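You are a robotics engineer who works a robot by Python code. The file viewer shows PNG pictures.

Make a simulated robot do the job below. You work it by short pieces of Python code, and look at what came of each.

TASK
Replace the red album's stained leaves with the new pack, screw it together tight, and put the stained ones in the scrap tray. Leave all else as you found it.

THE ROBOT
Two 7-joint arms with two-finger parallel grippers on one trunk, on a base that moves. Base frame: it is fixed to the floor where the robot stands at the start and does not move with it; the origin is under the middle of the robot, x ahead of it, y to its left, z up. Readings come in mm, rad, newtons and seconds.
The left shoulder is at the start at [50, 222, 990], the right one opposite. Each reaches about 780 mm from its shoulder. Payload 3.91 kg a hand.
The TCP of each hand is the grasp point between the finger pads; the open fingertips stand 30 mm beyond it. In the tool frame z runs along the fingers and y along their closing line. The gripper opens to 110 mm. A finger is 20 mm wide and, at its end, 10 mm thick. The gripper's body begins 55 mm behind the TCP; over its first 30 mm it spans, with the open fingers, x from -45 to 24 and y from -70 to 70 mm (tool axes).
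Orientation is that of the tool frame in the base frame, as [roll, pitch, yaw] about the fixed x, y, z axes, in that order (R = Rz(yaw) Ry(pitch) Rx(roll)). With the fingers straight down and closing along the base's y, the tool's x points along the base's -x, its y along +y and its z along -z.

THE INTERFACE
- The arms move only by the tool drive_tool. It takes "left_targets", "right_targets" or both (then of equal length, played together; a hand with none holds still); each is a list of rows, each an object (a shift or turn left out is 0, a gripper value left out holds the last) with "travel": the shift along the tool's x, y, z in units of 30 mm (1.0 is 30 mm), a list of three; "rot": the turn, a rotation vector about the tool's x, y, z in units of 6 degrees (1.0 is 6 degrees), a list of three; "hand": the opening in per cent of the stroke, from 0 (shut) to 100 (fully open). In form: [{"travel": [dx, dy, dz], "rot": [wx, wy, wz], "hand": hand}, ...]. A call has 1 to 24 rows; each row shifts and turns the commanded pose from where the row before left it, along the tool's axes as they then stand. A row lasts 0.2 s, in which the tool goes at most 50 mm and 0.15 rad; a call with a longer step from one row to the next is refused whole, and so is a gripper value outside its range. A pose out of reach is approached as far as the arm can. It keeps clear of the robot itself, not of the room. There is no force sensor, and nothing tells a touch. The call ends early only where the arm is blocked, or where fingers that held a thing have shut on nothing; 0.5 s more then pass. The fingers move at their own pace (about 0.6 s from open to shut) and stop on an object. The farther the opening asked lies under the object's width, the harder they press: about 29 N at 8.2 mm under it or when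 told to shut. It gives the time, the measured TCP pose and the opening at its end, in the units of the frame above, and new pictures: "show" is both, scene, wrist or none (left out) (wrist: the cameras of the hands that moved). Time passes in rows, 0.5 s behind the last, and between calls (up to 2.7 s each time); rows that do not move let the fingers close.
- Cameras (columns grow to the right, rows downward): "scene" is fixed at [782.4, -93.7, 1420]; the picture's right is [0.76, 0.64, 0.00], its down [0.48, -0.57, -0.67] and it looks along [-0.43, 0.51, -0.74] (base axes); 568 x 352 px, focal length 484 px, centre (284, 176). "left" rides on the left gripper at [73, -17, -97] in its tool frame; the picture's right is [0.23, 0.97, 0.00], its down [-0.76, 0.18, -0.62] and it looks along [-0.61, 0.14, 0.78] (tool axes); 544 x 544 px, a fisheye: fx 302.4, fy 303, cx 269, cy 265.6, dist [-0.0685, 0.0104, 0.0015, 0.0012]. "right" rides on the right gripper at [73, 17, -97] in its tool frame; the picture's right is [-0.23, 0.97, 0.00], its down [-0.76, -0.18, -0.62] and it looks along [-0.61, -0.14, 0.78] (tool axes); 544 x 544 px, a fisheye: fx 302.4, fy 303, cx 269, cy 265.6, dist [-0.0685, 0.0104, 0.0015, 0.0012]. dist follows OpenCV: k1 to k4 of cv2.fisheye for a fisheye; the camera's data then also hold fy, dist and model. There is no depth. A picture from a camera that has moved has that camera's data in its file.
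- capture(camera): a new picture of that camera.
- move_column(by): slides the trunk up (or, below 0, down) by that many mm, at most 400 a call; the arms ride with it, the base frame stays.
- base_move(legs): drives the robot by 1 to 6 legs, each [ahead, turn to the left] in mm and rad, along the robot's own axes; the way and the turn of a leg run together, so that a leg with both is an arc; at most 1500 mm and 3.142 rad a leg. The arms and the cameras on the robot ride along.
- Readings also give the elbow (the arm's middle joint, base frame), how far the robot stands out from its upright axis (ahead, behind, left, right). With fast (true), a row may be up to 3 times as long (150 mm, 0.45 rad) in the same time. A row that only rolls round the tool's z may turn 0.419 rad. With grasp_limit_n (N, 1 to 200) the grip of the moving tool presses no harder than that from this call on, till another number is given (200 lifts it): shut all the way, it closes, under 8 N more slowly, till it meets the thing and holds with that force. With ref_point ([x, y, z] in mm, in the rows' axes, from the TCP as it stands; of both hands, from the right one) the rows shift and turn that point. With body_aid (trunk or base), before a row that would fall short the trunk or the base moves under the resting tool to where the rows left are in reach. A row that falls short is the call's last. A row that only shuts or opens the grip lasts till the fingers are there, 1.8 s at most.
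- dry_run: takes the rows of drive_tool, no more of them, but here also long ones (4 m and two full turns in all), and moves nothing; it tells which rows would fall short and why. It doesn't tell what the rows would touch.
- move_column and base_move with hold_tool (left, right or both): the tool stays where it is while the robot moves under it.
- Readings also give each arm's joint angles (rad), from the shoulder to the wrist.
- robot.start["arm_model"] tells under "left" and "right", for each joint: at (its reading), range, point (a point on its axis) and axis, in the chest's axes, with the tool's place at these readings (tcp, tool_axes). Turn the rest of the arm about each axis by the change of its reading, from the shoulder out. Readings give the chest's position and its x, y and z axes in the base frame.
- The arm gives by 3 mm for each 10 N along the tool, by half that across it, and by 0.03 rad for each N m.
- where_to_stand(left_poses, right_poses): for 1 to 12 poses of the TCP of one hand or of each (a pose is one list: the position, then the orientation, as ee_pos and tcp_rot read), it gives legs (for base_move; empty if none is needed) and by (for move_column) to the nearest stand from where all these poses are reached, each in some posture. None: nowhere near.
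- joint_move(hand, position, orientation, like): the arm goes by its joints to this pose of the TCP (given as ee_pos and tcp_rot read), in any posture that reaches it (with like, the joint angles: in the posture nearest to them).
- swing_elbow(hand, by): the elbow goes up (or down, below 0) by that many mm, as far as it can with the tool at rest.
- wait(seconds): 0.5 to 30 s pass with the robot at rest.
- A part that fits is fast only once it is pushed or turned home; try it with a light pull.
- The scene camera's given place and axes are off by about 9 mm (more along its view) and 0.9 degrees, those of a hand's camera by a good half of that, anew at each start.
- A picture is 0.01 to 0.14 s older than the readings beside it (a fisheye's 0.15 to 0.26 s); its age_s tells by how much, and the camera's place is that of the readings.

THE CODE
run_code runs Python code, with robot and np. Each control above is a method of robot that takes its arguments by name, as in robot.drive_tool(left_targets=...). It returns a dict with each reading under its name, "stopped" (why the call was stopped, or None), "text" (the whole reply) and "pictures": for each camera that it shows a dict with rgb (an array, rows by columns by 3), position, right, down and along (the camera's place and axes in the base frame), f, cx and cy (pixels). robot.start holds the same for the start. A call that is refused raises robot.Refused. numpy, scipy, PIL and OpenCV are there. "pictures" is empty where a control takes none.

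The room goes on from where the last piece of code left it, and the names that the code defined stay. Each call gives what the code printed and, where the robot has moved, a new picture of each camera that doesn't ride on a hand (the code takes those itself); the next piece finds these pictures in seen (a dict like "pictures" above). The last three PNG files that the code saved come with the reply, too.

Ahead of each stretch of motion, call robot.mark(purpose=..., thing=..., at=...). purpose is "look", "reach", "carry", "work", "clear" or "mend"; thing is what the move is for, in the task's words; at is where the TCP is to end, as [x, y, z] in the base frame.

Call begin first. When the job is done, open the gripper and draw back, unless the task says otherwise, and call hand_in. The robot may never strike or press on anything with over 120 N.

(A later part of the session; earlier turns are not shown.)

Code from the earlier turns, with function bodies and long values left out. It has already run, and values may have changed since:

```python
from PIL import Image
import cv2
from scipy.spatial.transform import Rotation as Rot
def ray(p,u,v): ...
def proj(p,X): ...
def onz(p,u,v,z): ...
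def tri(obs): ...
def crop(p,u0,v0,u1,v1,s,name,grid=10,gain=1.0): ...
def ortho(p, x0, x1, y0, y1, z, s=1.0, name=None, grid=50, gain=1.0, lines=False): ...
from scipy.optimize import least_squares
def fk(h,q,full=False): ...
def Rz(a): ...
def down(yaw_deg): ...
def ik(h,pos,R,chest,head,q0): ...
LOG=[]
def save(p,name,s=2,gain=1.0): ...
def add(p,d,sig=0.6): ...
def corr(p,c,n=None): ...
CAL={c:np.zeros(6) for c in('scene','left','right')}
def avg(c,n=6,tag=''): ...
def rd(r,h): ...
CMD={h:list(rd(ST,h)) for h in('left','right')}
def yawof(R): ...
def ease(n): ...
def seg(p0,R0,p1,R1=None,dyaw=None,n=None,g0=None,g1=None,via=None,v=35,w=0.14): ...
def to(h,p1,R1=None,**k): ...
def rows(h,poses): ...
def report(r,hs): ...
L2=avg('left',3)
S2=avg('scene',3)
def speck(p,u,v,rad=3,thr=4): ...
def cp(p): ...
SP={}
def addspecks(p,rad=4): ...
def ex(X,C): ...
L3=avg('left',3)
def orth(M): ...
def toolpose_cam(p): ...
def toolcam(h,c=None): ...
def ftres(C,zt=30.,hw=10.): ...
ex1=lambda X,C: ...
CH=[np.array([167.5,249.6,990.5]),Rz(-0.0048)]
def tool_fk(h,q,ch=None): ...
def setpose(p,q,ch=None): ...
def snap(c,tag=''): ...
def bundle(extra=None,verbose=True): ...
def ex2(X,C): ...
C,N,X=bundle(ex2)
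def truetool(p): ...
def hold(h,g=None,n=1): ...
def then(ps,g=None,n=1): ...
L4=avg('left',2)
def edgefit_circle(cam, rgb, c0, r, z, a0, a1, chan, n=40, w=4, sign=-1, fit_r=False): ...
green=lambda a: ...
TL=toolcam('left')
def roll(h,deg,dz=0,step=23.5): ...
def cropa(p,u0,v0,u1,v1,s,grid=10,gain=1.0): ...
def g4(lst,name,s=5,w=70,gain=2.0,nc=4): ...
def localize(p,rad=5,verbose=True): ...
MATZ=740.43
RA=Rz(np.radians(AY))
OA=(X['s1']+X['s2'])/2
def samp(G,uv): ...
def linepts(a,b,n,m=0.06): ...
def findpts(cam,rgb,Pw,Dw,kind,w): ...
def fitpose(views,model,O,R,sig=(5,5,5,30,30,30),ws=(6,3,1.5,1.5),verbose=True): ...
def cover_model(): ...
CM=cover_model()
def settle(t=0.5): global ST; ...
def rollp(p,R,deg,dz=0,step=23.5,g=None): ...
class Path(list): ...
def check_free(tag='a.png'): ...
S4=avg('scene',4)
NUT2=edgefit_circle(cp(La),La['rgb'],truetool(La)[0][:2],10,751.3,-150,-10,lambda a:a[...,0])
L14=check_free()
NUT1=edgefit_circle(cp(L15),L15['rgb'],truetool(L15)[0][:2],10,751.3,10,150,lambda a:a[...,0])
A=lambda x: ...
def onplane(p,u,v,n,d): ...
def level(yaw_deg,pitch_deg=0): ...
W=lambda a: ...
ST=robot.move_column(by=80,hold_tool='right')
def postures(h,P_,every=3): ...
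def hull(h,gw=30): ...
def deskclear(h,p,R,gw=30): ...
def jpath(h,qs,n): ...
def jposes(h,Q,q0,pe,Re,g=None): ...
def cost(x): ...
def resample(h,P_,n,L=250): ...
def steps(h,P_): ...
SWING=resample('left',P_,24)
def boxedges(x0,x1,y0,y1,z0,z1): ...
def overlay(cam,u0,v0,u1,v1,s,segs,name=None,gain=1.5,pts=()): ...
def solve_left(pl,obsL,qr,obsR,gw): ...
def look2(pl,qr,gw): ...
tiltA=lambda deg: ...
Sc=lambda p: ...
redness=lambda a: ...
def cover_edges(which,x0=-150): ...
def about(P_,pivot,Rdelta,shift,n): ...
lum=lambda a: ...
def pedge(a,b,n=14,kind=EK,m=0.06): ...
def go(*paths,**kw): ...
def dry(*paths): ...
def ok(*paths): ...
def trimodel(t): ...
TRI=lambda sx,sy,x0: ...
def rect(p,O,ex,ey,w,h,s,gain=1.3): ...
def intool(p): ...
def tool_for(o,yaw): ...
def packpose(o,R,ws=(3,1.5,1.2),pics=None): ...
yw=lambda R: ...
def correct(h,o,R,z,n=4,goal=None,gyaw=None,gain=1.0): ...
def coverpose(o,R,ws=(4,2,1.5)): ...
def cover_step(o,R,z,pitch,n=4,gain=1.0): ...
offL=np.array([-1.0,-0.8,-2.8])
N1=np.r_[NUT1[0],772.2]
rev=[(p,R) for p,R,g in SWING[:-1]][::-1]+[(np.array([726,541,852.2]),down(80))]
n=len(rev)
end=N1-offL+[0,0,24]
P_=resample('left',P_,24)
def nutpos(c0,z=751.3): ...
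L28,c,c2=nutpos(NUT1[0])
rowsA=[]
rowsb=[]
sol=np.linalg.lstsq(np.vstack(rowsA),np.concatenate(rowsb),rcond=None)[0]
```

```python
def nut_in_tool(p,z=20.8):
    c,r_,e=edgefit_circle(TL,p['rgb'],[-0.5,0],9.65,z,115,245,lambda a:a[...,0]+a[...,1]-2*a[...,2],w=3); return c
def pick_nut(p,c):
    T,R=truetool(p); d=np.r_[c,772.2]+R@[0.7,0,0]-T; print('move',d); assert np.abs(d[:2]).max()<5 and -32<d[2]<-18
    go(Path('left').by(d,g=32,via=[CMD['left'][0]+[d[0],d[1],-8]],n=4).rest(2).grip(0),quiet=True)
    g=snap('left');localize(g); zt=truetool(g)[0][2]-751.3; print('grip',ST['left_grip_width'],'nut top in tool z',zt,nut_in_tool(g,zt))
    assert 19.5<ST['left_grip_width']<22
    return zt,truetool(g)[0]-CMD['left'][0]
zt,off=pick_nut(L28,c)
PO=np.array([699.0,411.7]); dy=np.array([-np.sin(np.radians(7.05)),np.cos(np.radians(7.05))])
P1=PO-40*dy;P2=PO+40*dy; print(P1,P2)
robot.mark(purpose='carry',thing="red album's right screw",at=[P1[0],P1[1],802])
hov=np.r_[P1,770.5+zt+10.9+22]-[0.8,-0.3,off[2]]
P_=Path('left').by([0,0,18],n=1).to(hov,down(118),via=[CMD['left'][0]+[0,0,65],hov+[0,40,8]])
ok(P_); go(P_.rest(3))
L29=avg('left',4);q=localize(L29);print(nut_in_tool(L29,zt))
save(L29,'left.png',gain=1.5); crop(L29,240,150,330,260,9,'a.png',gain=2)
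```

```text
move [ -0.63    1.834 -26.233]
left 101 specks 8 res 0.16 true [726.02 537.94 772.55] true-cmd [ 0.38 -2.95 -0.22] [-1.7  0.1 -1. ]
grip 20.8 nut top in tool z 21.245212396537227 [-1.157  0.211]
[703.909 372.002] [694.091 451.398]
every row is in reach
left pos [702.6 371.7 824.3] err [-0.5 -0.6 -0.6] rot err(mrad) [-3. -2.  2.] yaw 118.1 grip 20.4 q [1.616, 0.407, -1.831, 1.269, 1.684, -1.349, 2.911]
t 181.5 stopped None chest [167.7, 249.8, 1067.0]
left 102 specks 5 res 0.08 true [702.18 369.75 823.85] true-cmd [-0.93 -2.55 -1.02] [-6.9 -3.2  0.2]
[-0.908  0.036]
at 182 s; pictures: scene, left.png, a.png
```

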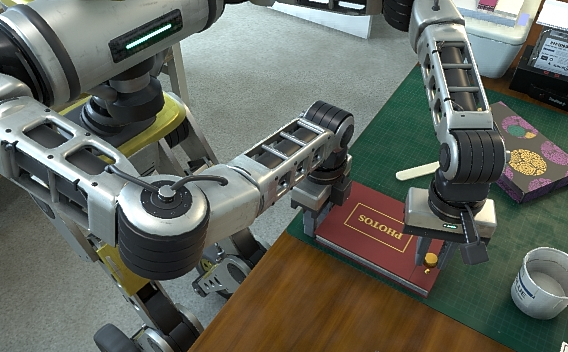

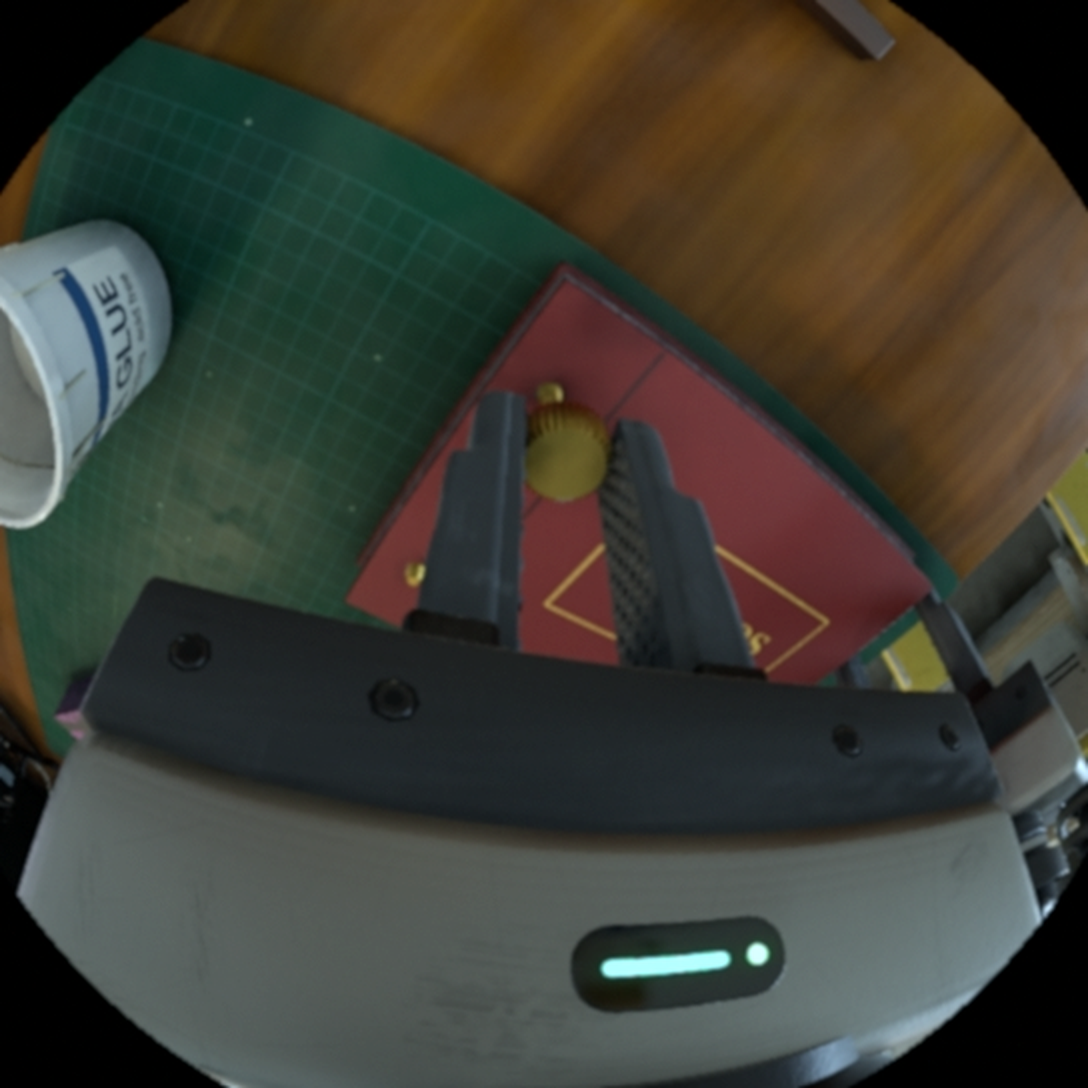

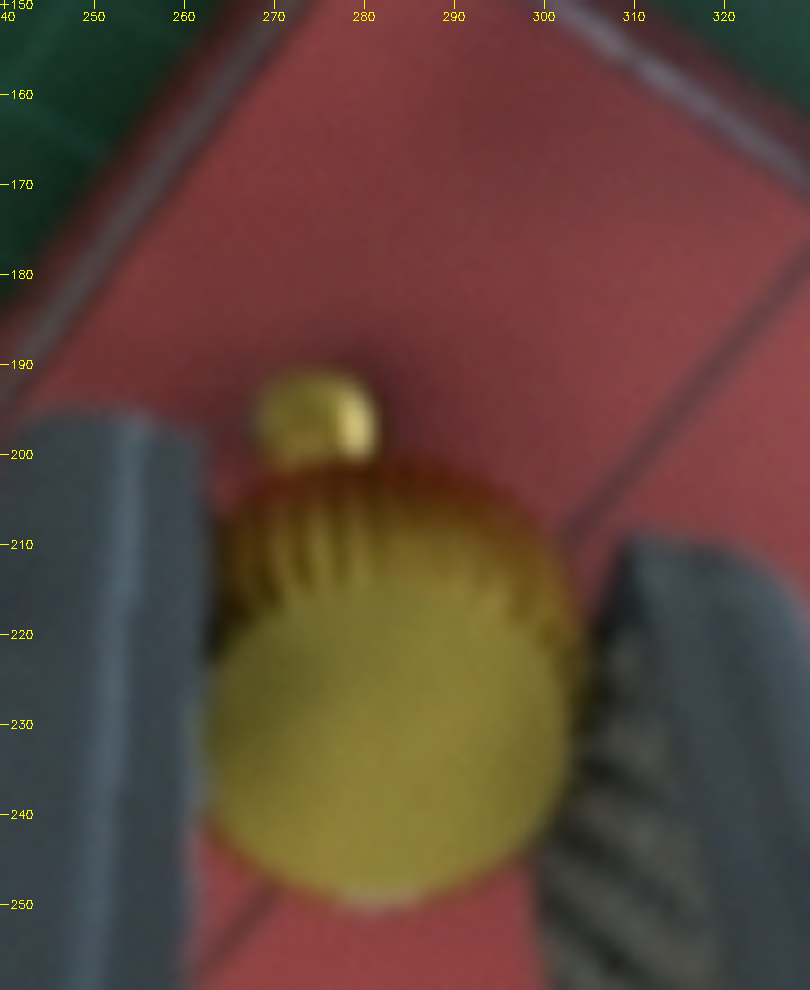

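```python
T,R=truetool(L29)
a=onz(q,268,196.5,765.3);b=onz(q,281.5,197,765.3); print('dia',np.linalg.norm(a-b),'mid',(a+b)/2)
e=onz(q,274.6,190.7,764.5); v=e-q['position'];v[2]=0;v/=np.linalg.norm(v); print('from near edge',e+v*3.1)
CML=CM+cover_edges(['far','right'],x0=-100)
ocl,Rcl=fitpose([q],CM,OA,RA,sig=(5,5,.1,1,1,30),ws=(3,2,1.5)); print('holes by cover',ocl+Rcl@[0,-40,0],ocl+Rcl@[0,40,0])
q28=cp(L28); ocl2,Rcl2=fitpose([q28],CM,OA,RA,sig=(5,5,.1,1,1,30),ws=(3,2,1.5)); print('holes by cover',ocl2+Rcl2@[0,-40,0],ocl2+Rcl2@[0,40,0])
print('nut bottom',T+R@[-0.95,0.1,zt+10.9])
def cyl(c,r,z0,z1,col):
    a=np.linspace(0,2*np.pi,17); S_=[]
    for z in(z0,z1):
        P=np.c_[c[0]+r*np.cos(a),c[1]+r*np.sin(a),np.full(17,z)]; S_+=[((P[i],P[i+1]),col) for i in range(16)]
    return S_
def showposts(lst,name='a.png',w=20,s=12):
    ims=[]
    for cam,c in lst:
        u,v=proj(cam,np.r_[c,767])[0].astype(int)
        ims.append(overlay(cam,u-w,v-w,u+w,v+w,s,cyl(c,3.0,764.5,769,(0,255,255)),gain=2))
    Image.fromarray(np.hstack(ims)).save(name)
showposts([(q,P1),(q,P2),(q28,P2)])
```

```text
dia 7.495170572387001 mid [703.471 371.878 765.3  ]
from near edge [703.598 371.637 764.5  ]
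  fit n 33 med px 0.09 O [697.84 412.43 764.56] rpy [0.02 0.18 7.1 ] sd [0.1 0.2 0.1 1.  1.2 1.8]
holes by cover [702.787 372.733 764.548] [692.896 452.119 764.571]
  fit n 42 med px 0.01 O [698.68 412.32 764.55] rpy [0.11 0.91 6.77] sd [0.1 0.2 0.1 1.  3.2 1.5]
holes by cover [703.396 372.599 764.478] [693.972 452.041 764.631]
nut bottom [701.743 370.324 791.694]
at 182 s; pictures: a.png
```

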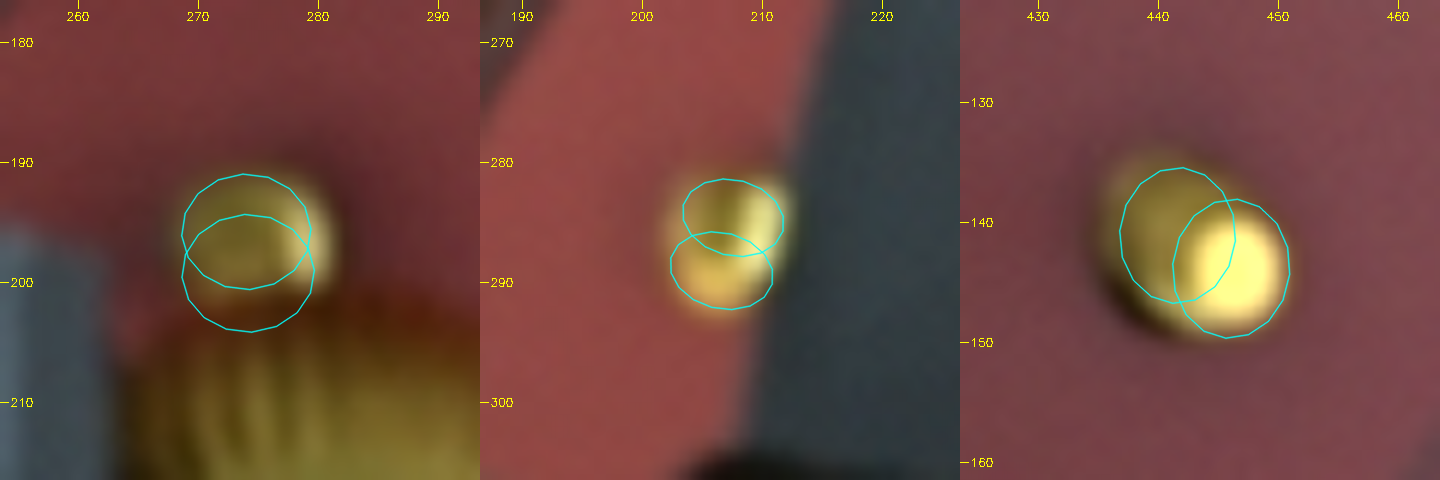

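```python
P1=np.array([703.5,372.0]);P2=np.array([693.9,451.4])
NB=np.array([-0.95,0.1,zt+10.9])
def nutbottom(n=3):
    p=avg('left',n);localize(p);T,R=truetool(p); c=nut_in_tool(p,zt); b=T+R@NB
    print('nut bottom',b.round(2),'in tool',c.round(2),'grip',ST['left_grip_width']); return p,b
b=T+R@NB
d=np.r_[P1,772]-b
go(Path('left').by(d,via=[CMD['left'][0]+[d[0],d[1],-6]],n=4).rest(3))
L30,b=nutbottom()
```

```text
left pos [704.6 373.2 803.3] err [-0.3 -0.8 -1.9] rot err(mrad) [-3. -2.  2.] yaw 118.1 grip 20.4 q [1.578, 0.396, -1.836, 1.239, 1.665, -1.321, 2.896]
t 183.0 stopped None chest [167.7, 249.8, 1067.0]
left 103 specks 4 res 0.05 true [705.11 371.77 804.56] true-cmd [ 0.25 -2.21 -0.62] [-6.1 -3.  -0.4]
nut bottom [704.68 372.36 772.41] in tool [-0.94  0.17] grip 20.4
at 183 s; pictures: scene
```

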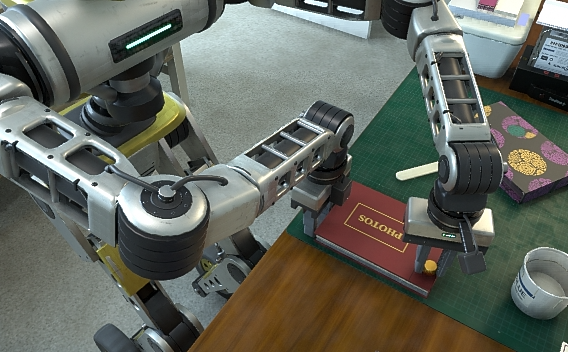

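```python
d=np.r_[(P1-b[:2])*0.9,766.7-b[2]]
go(Path('left').by([d[0],d[1],-1.5],n=1).by([0,0,d[2]+1.5],n=3).rest(3))
L31,b=nutbottom()
g4([(L30,283,220),(L31,283,220)],'a.png',s=5,w=90)
```

```text
left pos [703.7 372.6 800.7] err [-0.1 -1.1  1.2] rot err(mrad) [-3. -2.  2.] yaw 118.1 grip 20.4 q [1.569, 0.398, -1.836, 1.241, 1.66, -1.316, 2.897]
t 184.5 stopped None chest [167.4, 249.8, 1067.1]
left 104 specks 4 res 0.05 true [703.8  371.43 801.  ] true-cmd [-0.   -2.22  1.53] [-6.3 -0.6 -0.7]
nut bottom [703.29 372.02 768.85] in tool [-0.9  -0.09] grip 20.4
at 185 s; pictures: scene, a.png
```

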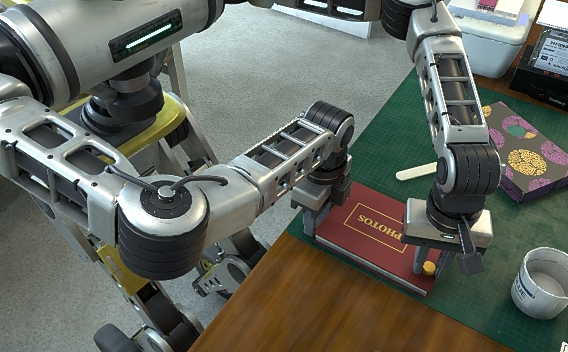

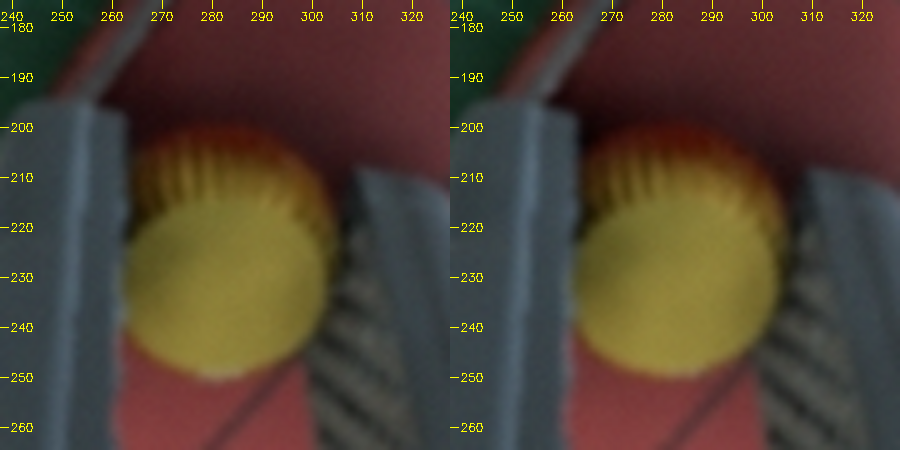

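```python
robot.mark(purpose='work',thing="red album's right screw",at=[P1[0],P1[1],796.7])
go(Path('left').roll(-333,-1.3).rest(2))
L32,b=nutbottom()
g4([(L31,283,220),(L32,283,220),(snap('scene'),435,255)],'a.png',s=5,w=90)
```

```text
left pos [702.7 372.4 800. ] err [-1.1 -1.3  1.8] rot err(mrad) [-4.  0. -0.] yaw 145.0 grip 20.4 q [1.515, 0.405, -1.756, 1.236, 1.592, -1.358, -2.913]
t 188.2 stopped None chest [167.1, 248.7, 1068.4]
left 105 specks 6 res 0.04 true [703.92 371.62 798.84] true-cmd [ 0.12 -2.04  0.67] [-0.8 -0.6 11.2]
nut bottom [703.1  372.05 766.69] in tool [-1.  0.] grip 20.4
at 188 s; pictures: scene, a.png
```

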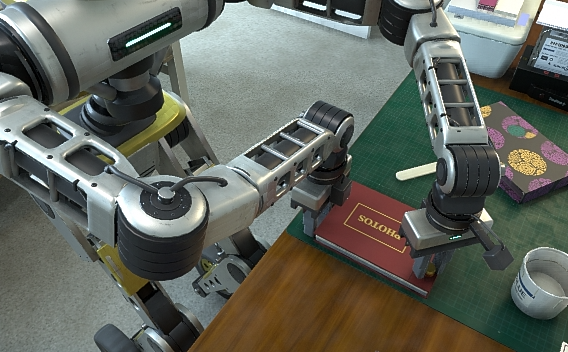

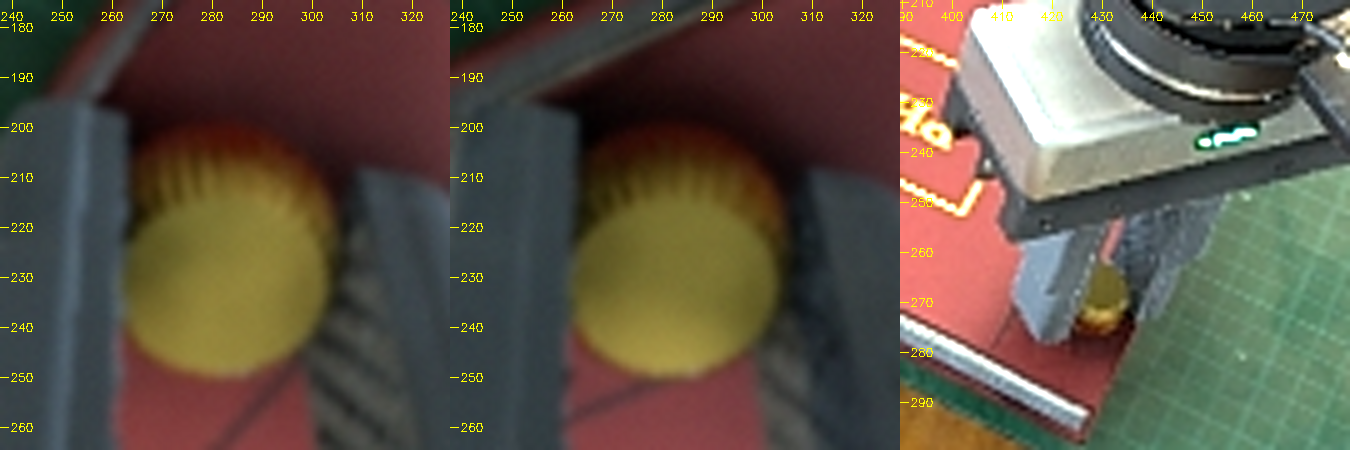

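```python
def nut_top(p,c0):
    q=cp(p); y=yawof(truetool(p)[1]); best=[]
    c,r_,e=edgefit_circle(q,p['rgb'],c0,9.65,776,y-65,y+65,lambda a:a[...,0]+a[...,1]-2*a[...,2],w=3)
    v=np.r_[c,776]-q['position']; t=((np.array(c0)-q['position'][:2])@v[:2])/(v[:2]@v[:2]); x=q['position']+v*t
    return round(x[2],2),(x[:2]-c0).round(2)
for p in(L31,L32): print(nut_top(p,P1))
print('tight before',nut_top(LOG[36],np.array([704.0,372.8])),nut_top(L4,np.array([693.65,451.9])))
def status(c0):
    p=avg('left',3);localize(p); pf,Rf=p['tool']
    print('  nut top',nut_top(p,c0),'grip',ST['left_grip_width'],'fk yaw lag mrad %.1f'%(1000*Rot.from_matrix(Rf@CMD['left'][1].T).as_rotvec()[2]))
    return p
go(Path('left').grip(32).roll(333,0.8).grip(0),quiet=True); La=status(P1)
go(Path('left').roll(-333,-1.4).rest(2)); Lb=status(P1)
g4([(La,283,220),(Lb,283,220),(snap('scene'),435,255)],'a.png',s=5,w=90)
```

```text
(np.float64(780.37), array([0.07, 0.07]))
(np.float64(778.41), array([0.03, 0.1 ]))
tight before (np.float64(774.94), array([0.06, 0.35])) (np.float64(774.91), array([-0.  , -0.24]))
left 107 specks 0 res None true [702.86 372.54 803.14] true-cmd [-0.95 -1.11  4.18] [2.3 0.2 5.5]
  nut top (np.float64(782.72), array([0.25, 0.26])) grip 20.8 fk yaw lag mrad 5.5
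left pos [703.8 373.4 796.7] err [-0.  -0.3 -0.9] rot err(mrad) [-2.  1. -2.] yaw 144.9 grip 20.8 q [1.527, 0.407, -1.759, 1.241, 1.6, -1.363, -2.915]
t 196.6 stopped None chest [167.2, 248.4, 1063.1]
left 108 specks 3 res 0.07 true [702.89 371.64 801.51] true-cmd [-0.92 -2.01  3.95] [-15.5   0.1  -4.5]
  nut top (np.float64(783.6), array([-0.16, -0.56])) grip 20.8 fk yaw lag mrad -2.1
at 197 s; pictures: scene, a.png
```

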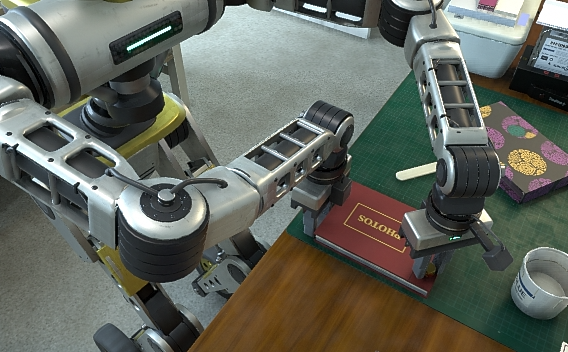

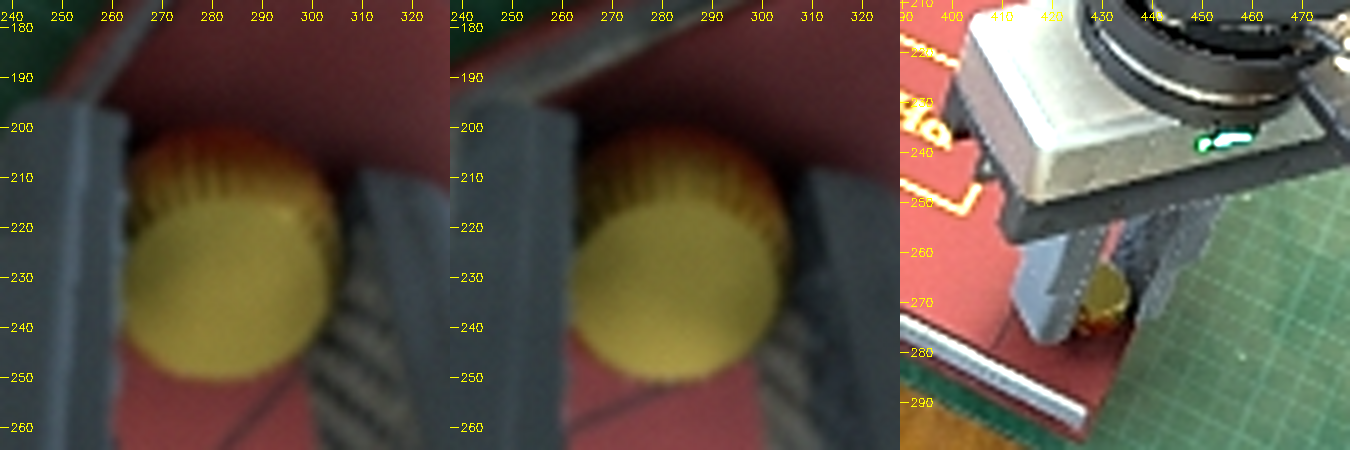

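```python
def fixz(p):
    z=(p['meas'][0][2]+p['given'][0][2]+(p['tool'][0][2]-CH[0][2]+p['chest'][0][2]))/3 if 'zfix' not in p else p['tool'][0][2]
    dz=z-p['tool'][0][2]; p['zfix']=1; p['tool']=(p['tool'][0]+[0,0,dz],p['tool'][1]); p['position']=p['position']+[0,0,dz]
def localize(p,rad=5,verbose=True):
    fixz(p); n0=np.zeros(6)
    if p['cam']=='left': n0[:3]=np.array([0.87,-0.67,0])+p['tool'][1]@[0.74,0,0]
    n=n0.copy(); sig=np.array([.7,.7,1.5,2,2,8.])
    for it in range(2):
        q=corr(p,CAL[p['cam']],n); got=[]
        for k,x in SP.items():
            if k=='m8': continue
            u,v=proj(q,x)[0]; s=speck(p,u,v,rad if it==0 else 2)
            if s: got.append((x,s))
        if not got: break
        Xs=np.array([g[0] for g in got]);U=np.array([g[1] for g in got])
        s=least_squares(lambda n:np.r_[((proj(corr(p,CAL[p['cam']],n),Xs)-U)/0.3).ravel(),(n-n0)/sig],n,loss='soft_l1'); n=s.x
    N[p['i']]=n; T,R=truetool(p)
    if verbose: print(p['cam'],p['i'],'specks',len(got),'res',np.round(np.median(np.abs(s.fun[:-6]))*.3,2) if got else None,'true',T.round(2),'true-cmd',(T-p['cmd'][0]).round(2),np.round(1000*Rot.from_matrix(R@p['cmd'][1].T).as_rotvec(),1))
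    return cp(p)
SP['m13']=(onz(cp(L14),*speck(L14,122,53),MATZ)+onz(cp(L29),*speck(L29,124,60.5),MATZ))/2
for p in(L31,L32,La,Lb): localize(p); print('  ',nut_top(p,P1))
```

```text
left 104 specks 5 res 0.03 true [703.94 371.45 800.62] true-cmd [ 0.13 -2.2   1.15] [-4.3  0.1  0.2]
   (np.float64(779.91), array([0.15, 0.15]))
left 105 specks 6 res 0.03 true [704.05 371.51 799.15] true-cmd [ 0.24 -2.14  0.99] [-1.4  0.4 11.5]
   (np.float64(778.63), array([0.01, 0.02]))
left 107 specks 5 res 0.02 true [703.98 371.17 798.72] true-cmd [ 0.17 -2.48 -0.25] [1.8 0.5 5.3]
   (np.float64(778.63), array([-0.08, -0.08]))
left 108 specks 6 res 0.02 true [703.77 372.25 797.55] true-cmd [-0.03 -1.4  -0.01] [-0.6  0.8  0.3]
   (np.float64(778.22), array([0.14, 0.45]))
at 197 s; pictures: none, as the robot has not moved
```

```python
go(Path('left').grip(32).roll(333,0.7).grip(0),quiet=True); La=status(P1)
go(Path('left').roll(-333,-1.4),quiet=True)
go(Path('left').grip(32).roll(333,0.7).grip(0),quiet=True); Lb=status(P1)
go(Path('left').roll(-222,-0.9).rest(2)); Lc=status(P1)
g4([(La,283,220),(Lb,283,220),(Lc,283,220),(snap('scene'),435,255)],'a.png',s=5,w=90)
```

```text
left 110 specks 5 res 0.04 true [703.88 370.9  796.75] true-cmd [ 0.07 -2.75 -1.51] [ 4.8 -2.2  5.2]
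  nut top (np.float64(778.43), array([-0.04, -0.04])) grip 21.1 fk yaw lag mrad 5.7
left 111 specks 5 res 0.06 true [704.55 370.22 796.79] true-cmd [ 0.74 -3.44 -0.78] [-2.7 -2.4  6.9]
  nut top (np.float64(776.84), array([-0.06, -0.06])) grip 21.2 fk yaw lag mrad 7.6
left pos [703.9 372.9 796.2] err [ 0.1 -0.8 -0.5] rot err(mrad) [ 2. -0.  2.] yaw -103.9 grip 20.5 q [1.499, 0.403, -1.745, 1.227, 1.578, -1.358, -0.976]
t 212.2 stopped None chest [168.3, 250.2, 1070.1]
left 112 specks 4 res 0.05 true [704.22 373.56 796.86] true-cmd [ 0.41 -0.09  0.19] [-1.5  1.4 12.4]
  nut top (np.float64(777.19), array([0.05, 0.  ])) grip 20.5 fk yaw lag mrad 5.4
at 212 s; pictures: scene, a.png
```

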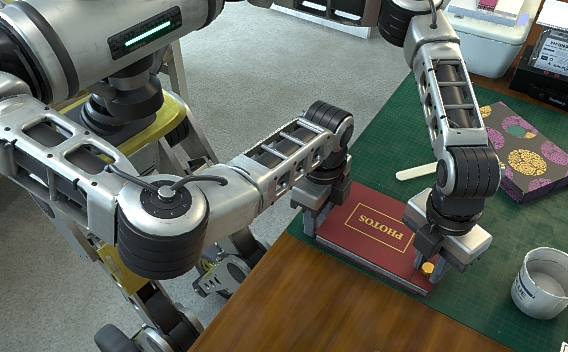

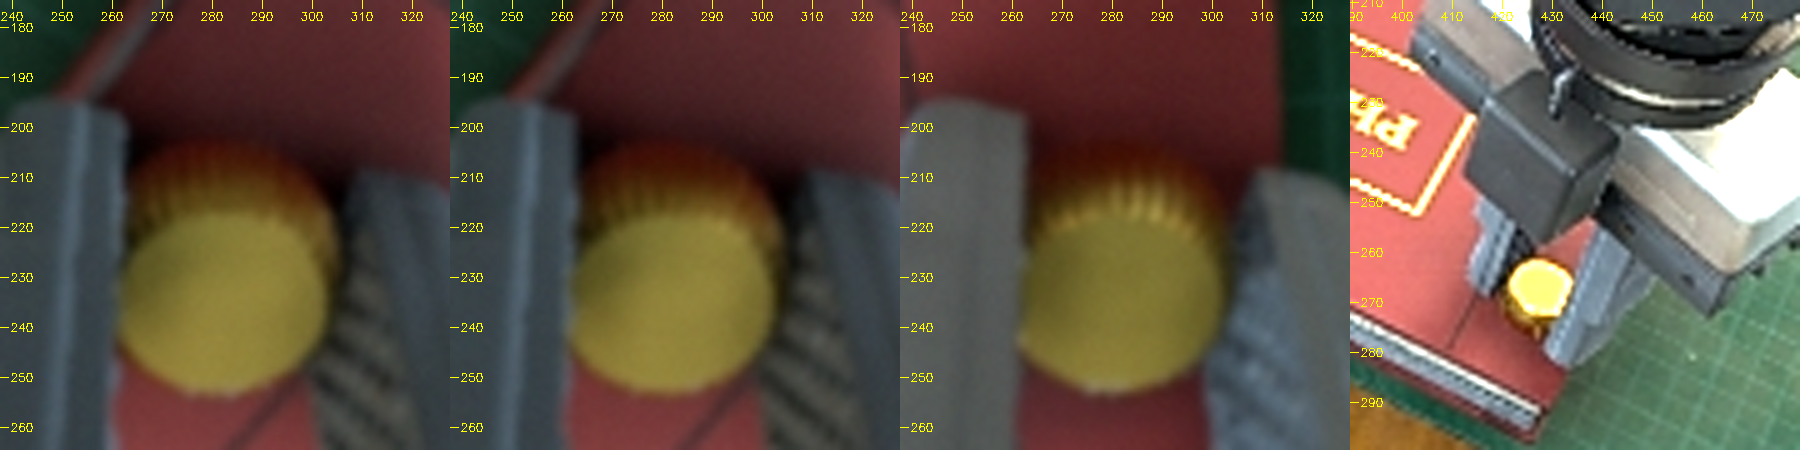

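```python
gold=lambda a:a[...,0]+a[...,1]-2*a[...,2]
def nut3d(pl,ps,c0,a0=20,a1=175):
    q=cp(pl); y=yawof(truetool(pl)[1])
    c=edgefit_circle(q,pl['rgb'],c0,9.65,776,y-65,y+65,green,w=3)[0]
    cs,_,e=edgefit_circle(Sc(ps),ps['rgb'],c0,9.65,776,a0,a1,green,w=4)
    x,res=tri([(q,*proj(q,np.r_[c,776])[0]),(Sc(ps),*proj(Sc(ps),np.r_[cs,776])[0])])
    print('nut3d',x.round(2),'res %.2f'%res[0],'scene c',cs.round(2),'e %.2f'%e,'left c',c.round(2)); return x
Sx=avg('scene',6)
print('before:'); nut3d(L2,S2,X['s1'][:2]); nut3d(L3,S2,X['s1'][:2]); nut3d(L2,S2,X['s2'][:2])
print('now:'); nut3d(Lc,Sx,P1)
fitpose([Sc(Sx)],CM[:4],OA,RA,sig=(5,5,.1,1,1,30),ws=(2,1.5))
g4([(S2,429,268),(S4,429,268),(Sx,429,268)],'a.png',s=12,w=40,gain=1)
save(Lc,'left.png',gain=1.6)
```

```text
before:
nut3d [704.13 372.38 775.78] res 0.06 scene c [704.1 372.2] e 0.17 left c [704.13 372.59]
nut3d [704.07 372.33 775.82] res 0.01 scene c [704.1 372.2] e 0.17 left c [704.14 372.43]
nut3d [693.96 451.83 776.08] res 0.03 scene c [693.98 451.91] e 0.13 left c [693.95 451.78]
now:
nut3d [703.54 371.41 776.66] res 0.16 scene c [703.29 371.88] e 0.27 left c [703.73 371.01]
  fit n 42 med px 0.10 O [698.88 412.1  764.55] rpy [-0.    0.    6.97] sd [0.2 0.5 0.1 1.  1.  5. ]
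at 212 s; pictures: a.png, left.png
```

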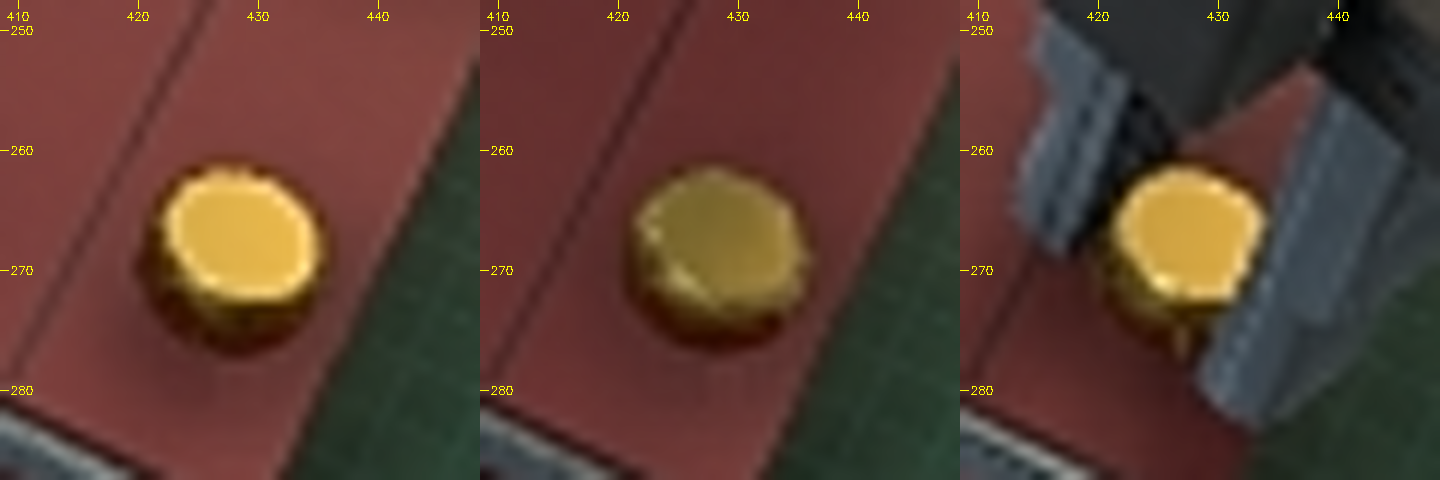

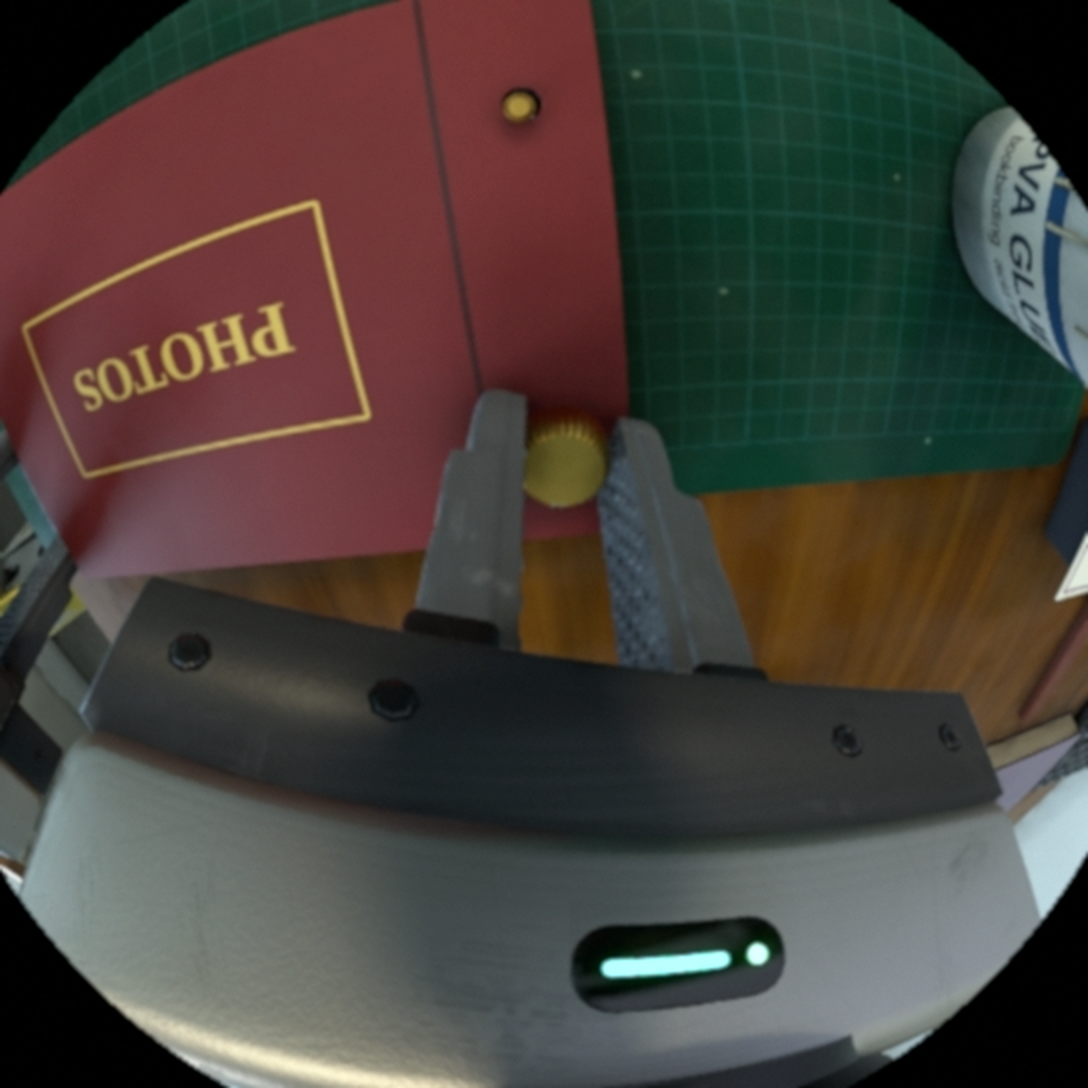

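```python
def lag():
    pf,Rf=tool_fk('left',ST['left_joint angles']); pm,Rm=rd(ST,'left')
    return [round(1000*Rot.from_matrix(R_@CMD['left'][1].T).as_rotvec()[2],1) for R_ in(Rf,Rm)]
go(Path('left').roll(-111,-0.3).rest(1),quiet=True); print('1332',lag(),ST['left_grip_width'])
go(Path('left').grip(32).roll(333,0.5).grip(0),quiet=True); La=status(P1)
go(Path('left').roll(-130,-0.4,step=20).rest(2),quiet=True); print('1462',lag(),ST['left_grip_width']); Lb=status(P1)
g4([(La,283,220),(Lb,283,220),(snap('scene'),435,255)],'a.png',s=6,w=70)
```

```text
1332 [np.float64(9.9), np.float64(6.9)] 20.4
left 115 specks 5 res 0.06 true [704.28 371.09 796.71] true-cmd [ 0.47 -2.57 -0.15] [  1.   -0.1 -13.6]
  nut top (np.float64(775.51), array([0.09, 0.09])) grip 20.5 fk yaw lag mrad 7.4
1462 [np.float64(14.4), np.float64(10.8)] 20.5
left 116 specks 4 res 0.13 true [702.98 371.76 797.  ] true-cmd [-0.83 -1.89  0.54] [ 0.4  1.7 26. ]
  nut top (np.float64(777.71), array([ 0.08, -0.66])) grip 20.5 fk yaw lag mrad 14.4
at 220 s; pictures: scene, a.png
```

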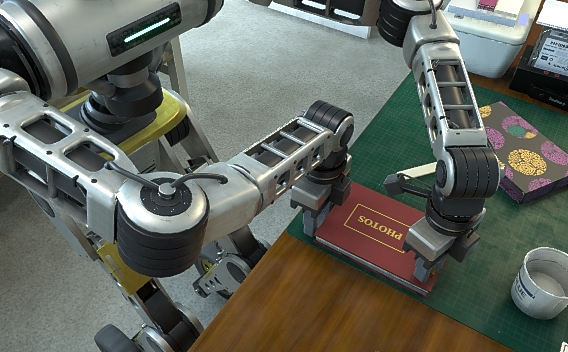

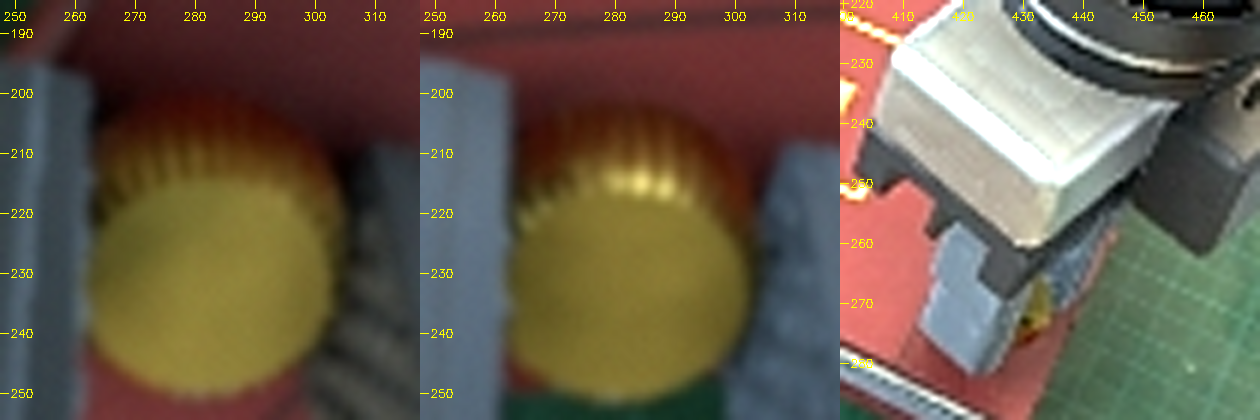

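```python
go(Path('left').roll(-90,-0.1,step=16).rest(2),quiet=True); print('1552',lag(),ST['left_grip_width']); Lc=status(P1)
Sx=avg('scene',6); nut3d(Lc,Sx,P1)
fitpose([cp(Lc)],CM,OA,RA,sig=(5,5,3,10,10,30),ws=(4,2,1.5))
def knurl(p,z=23.5):
    c=nut_in_tool(p,21); a=np.radians(np.arange(-75,55,0.5)); out=0
    for zz in(22.5,23.5,24.5,25.5):
        out=out+samp(p['rgb'][...,1].astype(np.float32),proj(TL,np.c_[c[0]+10.3*np.cos(a),c[1]+10.3*np.sin(a),np.full(len(a),zz)])[None])[0]
    g=np.log(out); g=g-cv2.GaussianBlur(g[None],(0,0),16)[0]; g*=np.hanning(len(g))
    ks=np.arange(20,60); F=np.array([(g*np.exp(-1j*k*a)).sum() for k in ks]); return ks[np.abs(F).argmax()],F
for p in(La,Lb,Lc):
    k,F=knurl(p); print(k,[ (kk,round(abs(F[kk-20]),1),round(np.degrees(np.angle(F[kk-20])))) for kk in(36,40)])
g4([(La,283,220),(Lb,283,220),(Lc,283,220),(Sx,435,255)],'a.png',s=6,w=70)
```

```text
1552 [np.float64(12.3), np.float64(11.6)] 21.1
left 118 specks 4 res 0.14 true [703.77 371.68 797.01] true-cmd [-0.04 -1.97  0.65] [-0.1  2.  21.6]
  nut top (np.float64(776.95), array([-0.07, -0.01])) grip 21.1 fk yaw lag mrad 12.3
nut3d [703.58 371.35 776.18] res 0.01 scene c [703.56 371.48] e 0.16 left c [703.6  371.24]
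  fit n 68 med px 0.10 O [698.88 412.07 764.85] rpy [0.76 0.62 7.62] sd [0.1 0.1 0.4 5.7 2.4 0.9]
34 [(36, np.float64(3.3), -77), (40, np.float64(1.3), 4)]
30 [(36, np.float64(1.5), 127), (40, np.float64(1.3), 160)]
32 [(36, np.float64(3.0), -102), (40, np.float64(0.6), -29)]
at 222 s; pictures: scene, a.png
```

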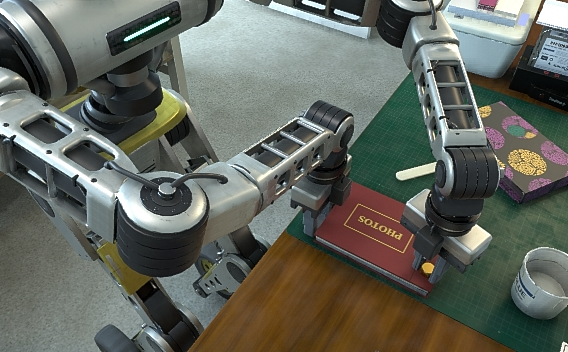

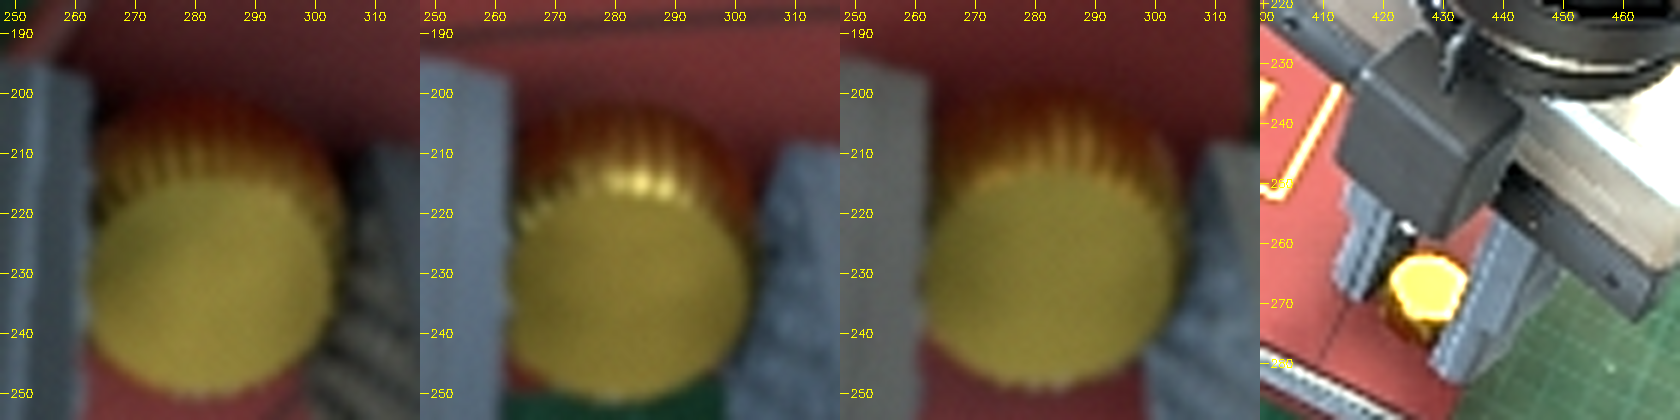

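```python
N2=np.r_[NUT2[0],772.2]
robot.mark(purpose='reach',thing="red album's left screw",at=list(N2))
offL=np.array([-0.3,-2.0,-0.5])
y0=yawof(CMD['left'][1]); print(y0)
P_=Path('left').grip(38).by([0,0,18],n=1)
P_.to(N2-offL+[0,0,25],down(118),dyaw=118-y0,via=[P_.at[0]+[0,0,22],N2+[0,0,62]],w=0.33)
print([ (p+offL-[0,0,30]).round() for p,R_,g in P_]); ok(P_); go(P_.rest(3),fast=True)
L33,c,c2=nutpos(NUT2[0]); save(L33,'a.png',gain=1.5,s=1.5)
zt,off=pick_nut(L33,c)
robot.mark(purpose='carry',thing="red album's left screw",at=[P2[0],P2[1],802])
hov=np.r_[P2,769.3+zt+10.9+26]-[0.3,-2.2,-0.7]
P_=Path('left').by([0,0,18],n=1).to(hov,down(121),via=[CMD['left'][0]+[0,0,62],hov+[-4,20,5]],v=25)
ok(P_); go(P_.rest(3))
L34=avg('left',4);q=localize(L34);print(nut_in_tool(L34,zt))
crop(L34,240,150,330,260,9,'b.png',gain=2)
showposts([(q,P2),(cp(L33),P2),(cp(Lc),P2)],'c.png')
```

```text
-101.99999999999999
[array([704., 372., 766.]), array([704., 372., 784.]), array([703., 372., 786.]), array([703., 376., 790.]), array([701., 385., 793.]), array([698., 398., 796.]), array([695., 415., 798.]), array([692., 433., 798.]), array([688., 453., 797.]), array([684., 472., 796.]), array([681., 491., 793.]), array([677., 508., 789.]), array([675., 521., 783.]), array([673., 531., 777.]), array([672., 535., 771.]), array([672., 536., 767.])]
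every row is in reach
left pos [671.8 536.  794.1] err [-0.9 -1.7 -3.6] rot err(mrad) [-3.  0.  4.] yaw 118.2 grip 38.2 q [1.489, 0.846, -1.745, 1.447, 1.546, -1.33, 2.674]
t 226.0 stopped None chest [169.2, 250.4, 1074.9]
left 120 specks 9 res 0.09 true [672.37 534.69 794.79] true-cmd [-0.3  -2.99 -2.91] [-0.2  1.3  4.5]
nut [671.393 536.504] 9.690737889228929 0.15038196893445033 [671.758 536.143]
move [ -0.646   1.197 -22.588]
left 121 specks 9 res 0.13 true [672.11 536.17 772.74] true-cmd [ 0.08 -2.7  -2.37] [0.2 2.3 1.9]
grip 20.8 nut top in tool z 21.439318452933662 [-0.634  0.071]
every row is in reach
left pos [692.7 453.3 825.6] err [-0.9 -0.3 -2.7] rot err(mrad) [1. 2. 3.] yaw 121.2 grip 20.8 q [1.539, 0.635, -1.716, 1.374, 1.578, -1.407, 2.861]
t 230.0 stopped None chest [167.8, 249.8, 1074.2]
left 122 specks 7 res 0.07 true [693.7  451.89 825.9 ] true-cmd [ 0.1  -1.71 -2.44] [1.2 2.4 1.8]
[-0.37  0.06]
at 230 s; pictures: scene, a.png, b.png, c.png
```

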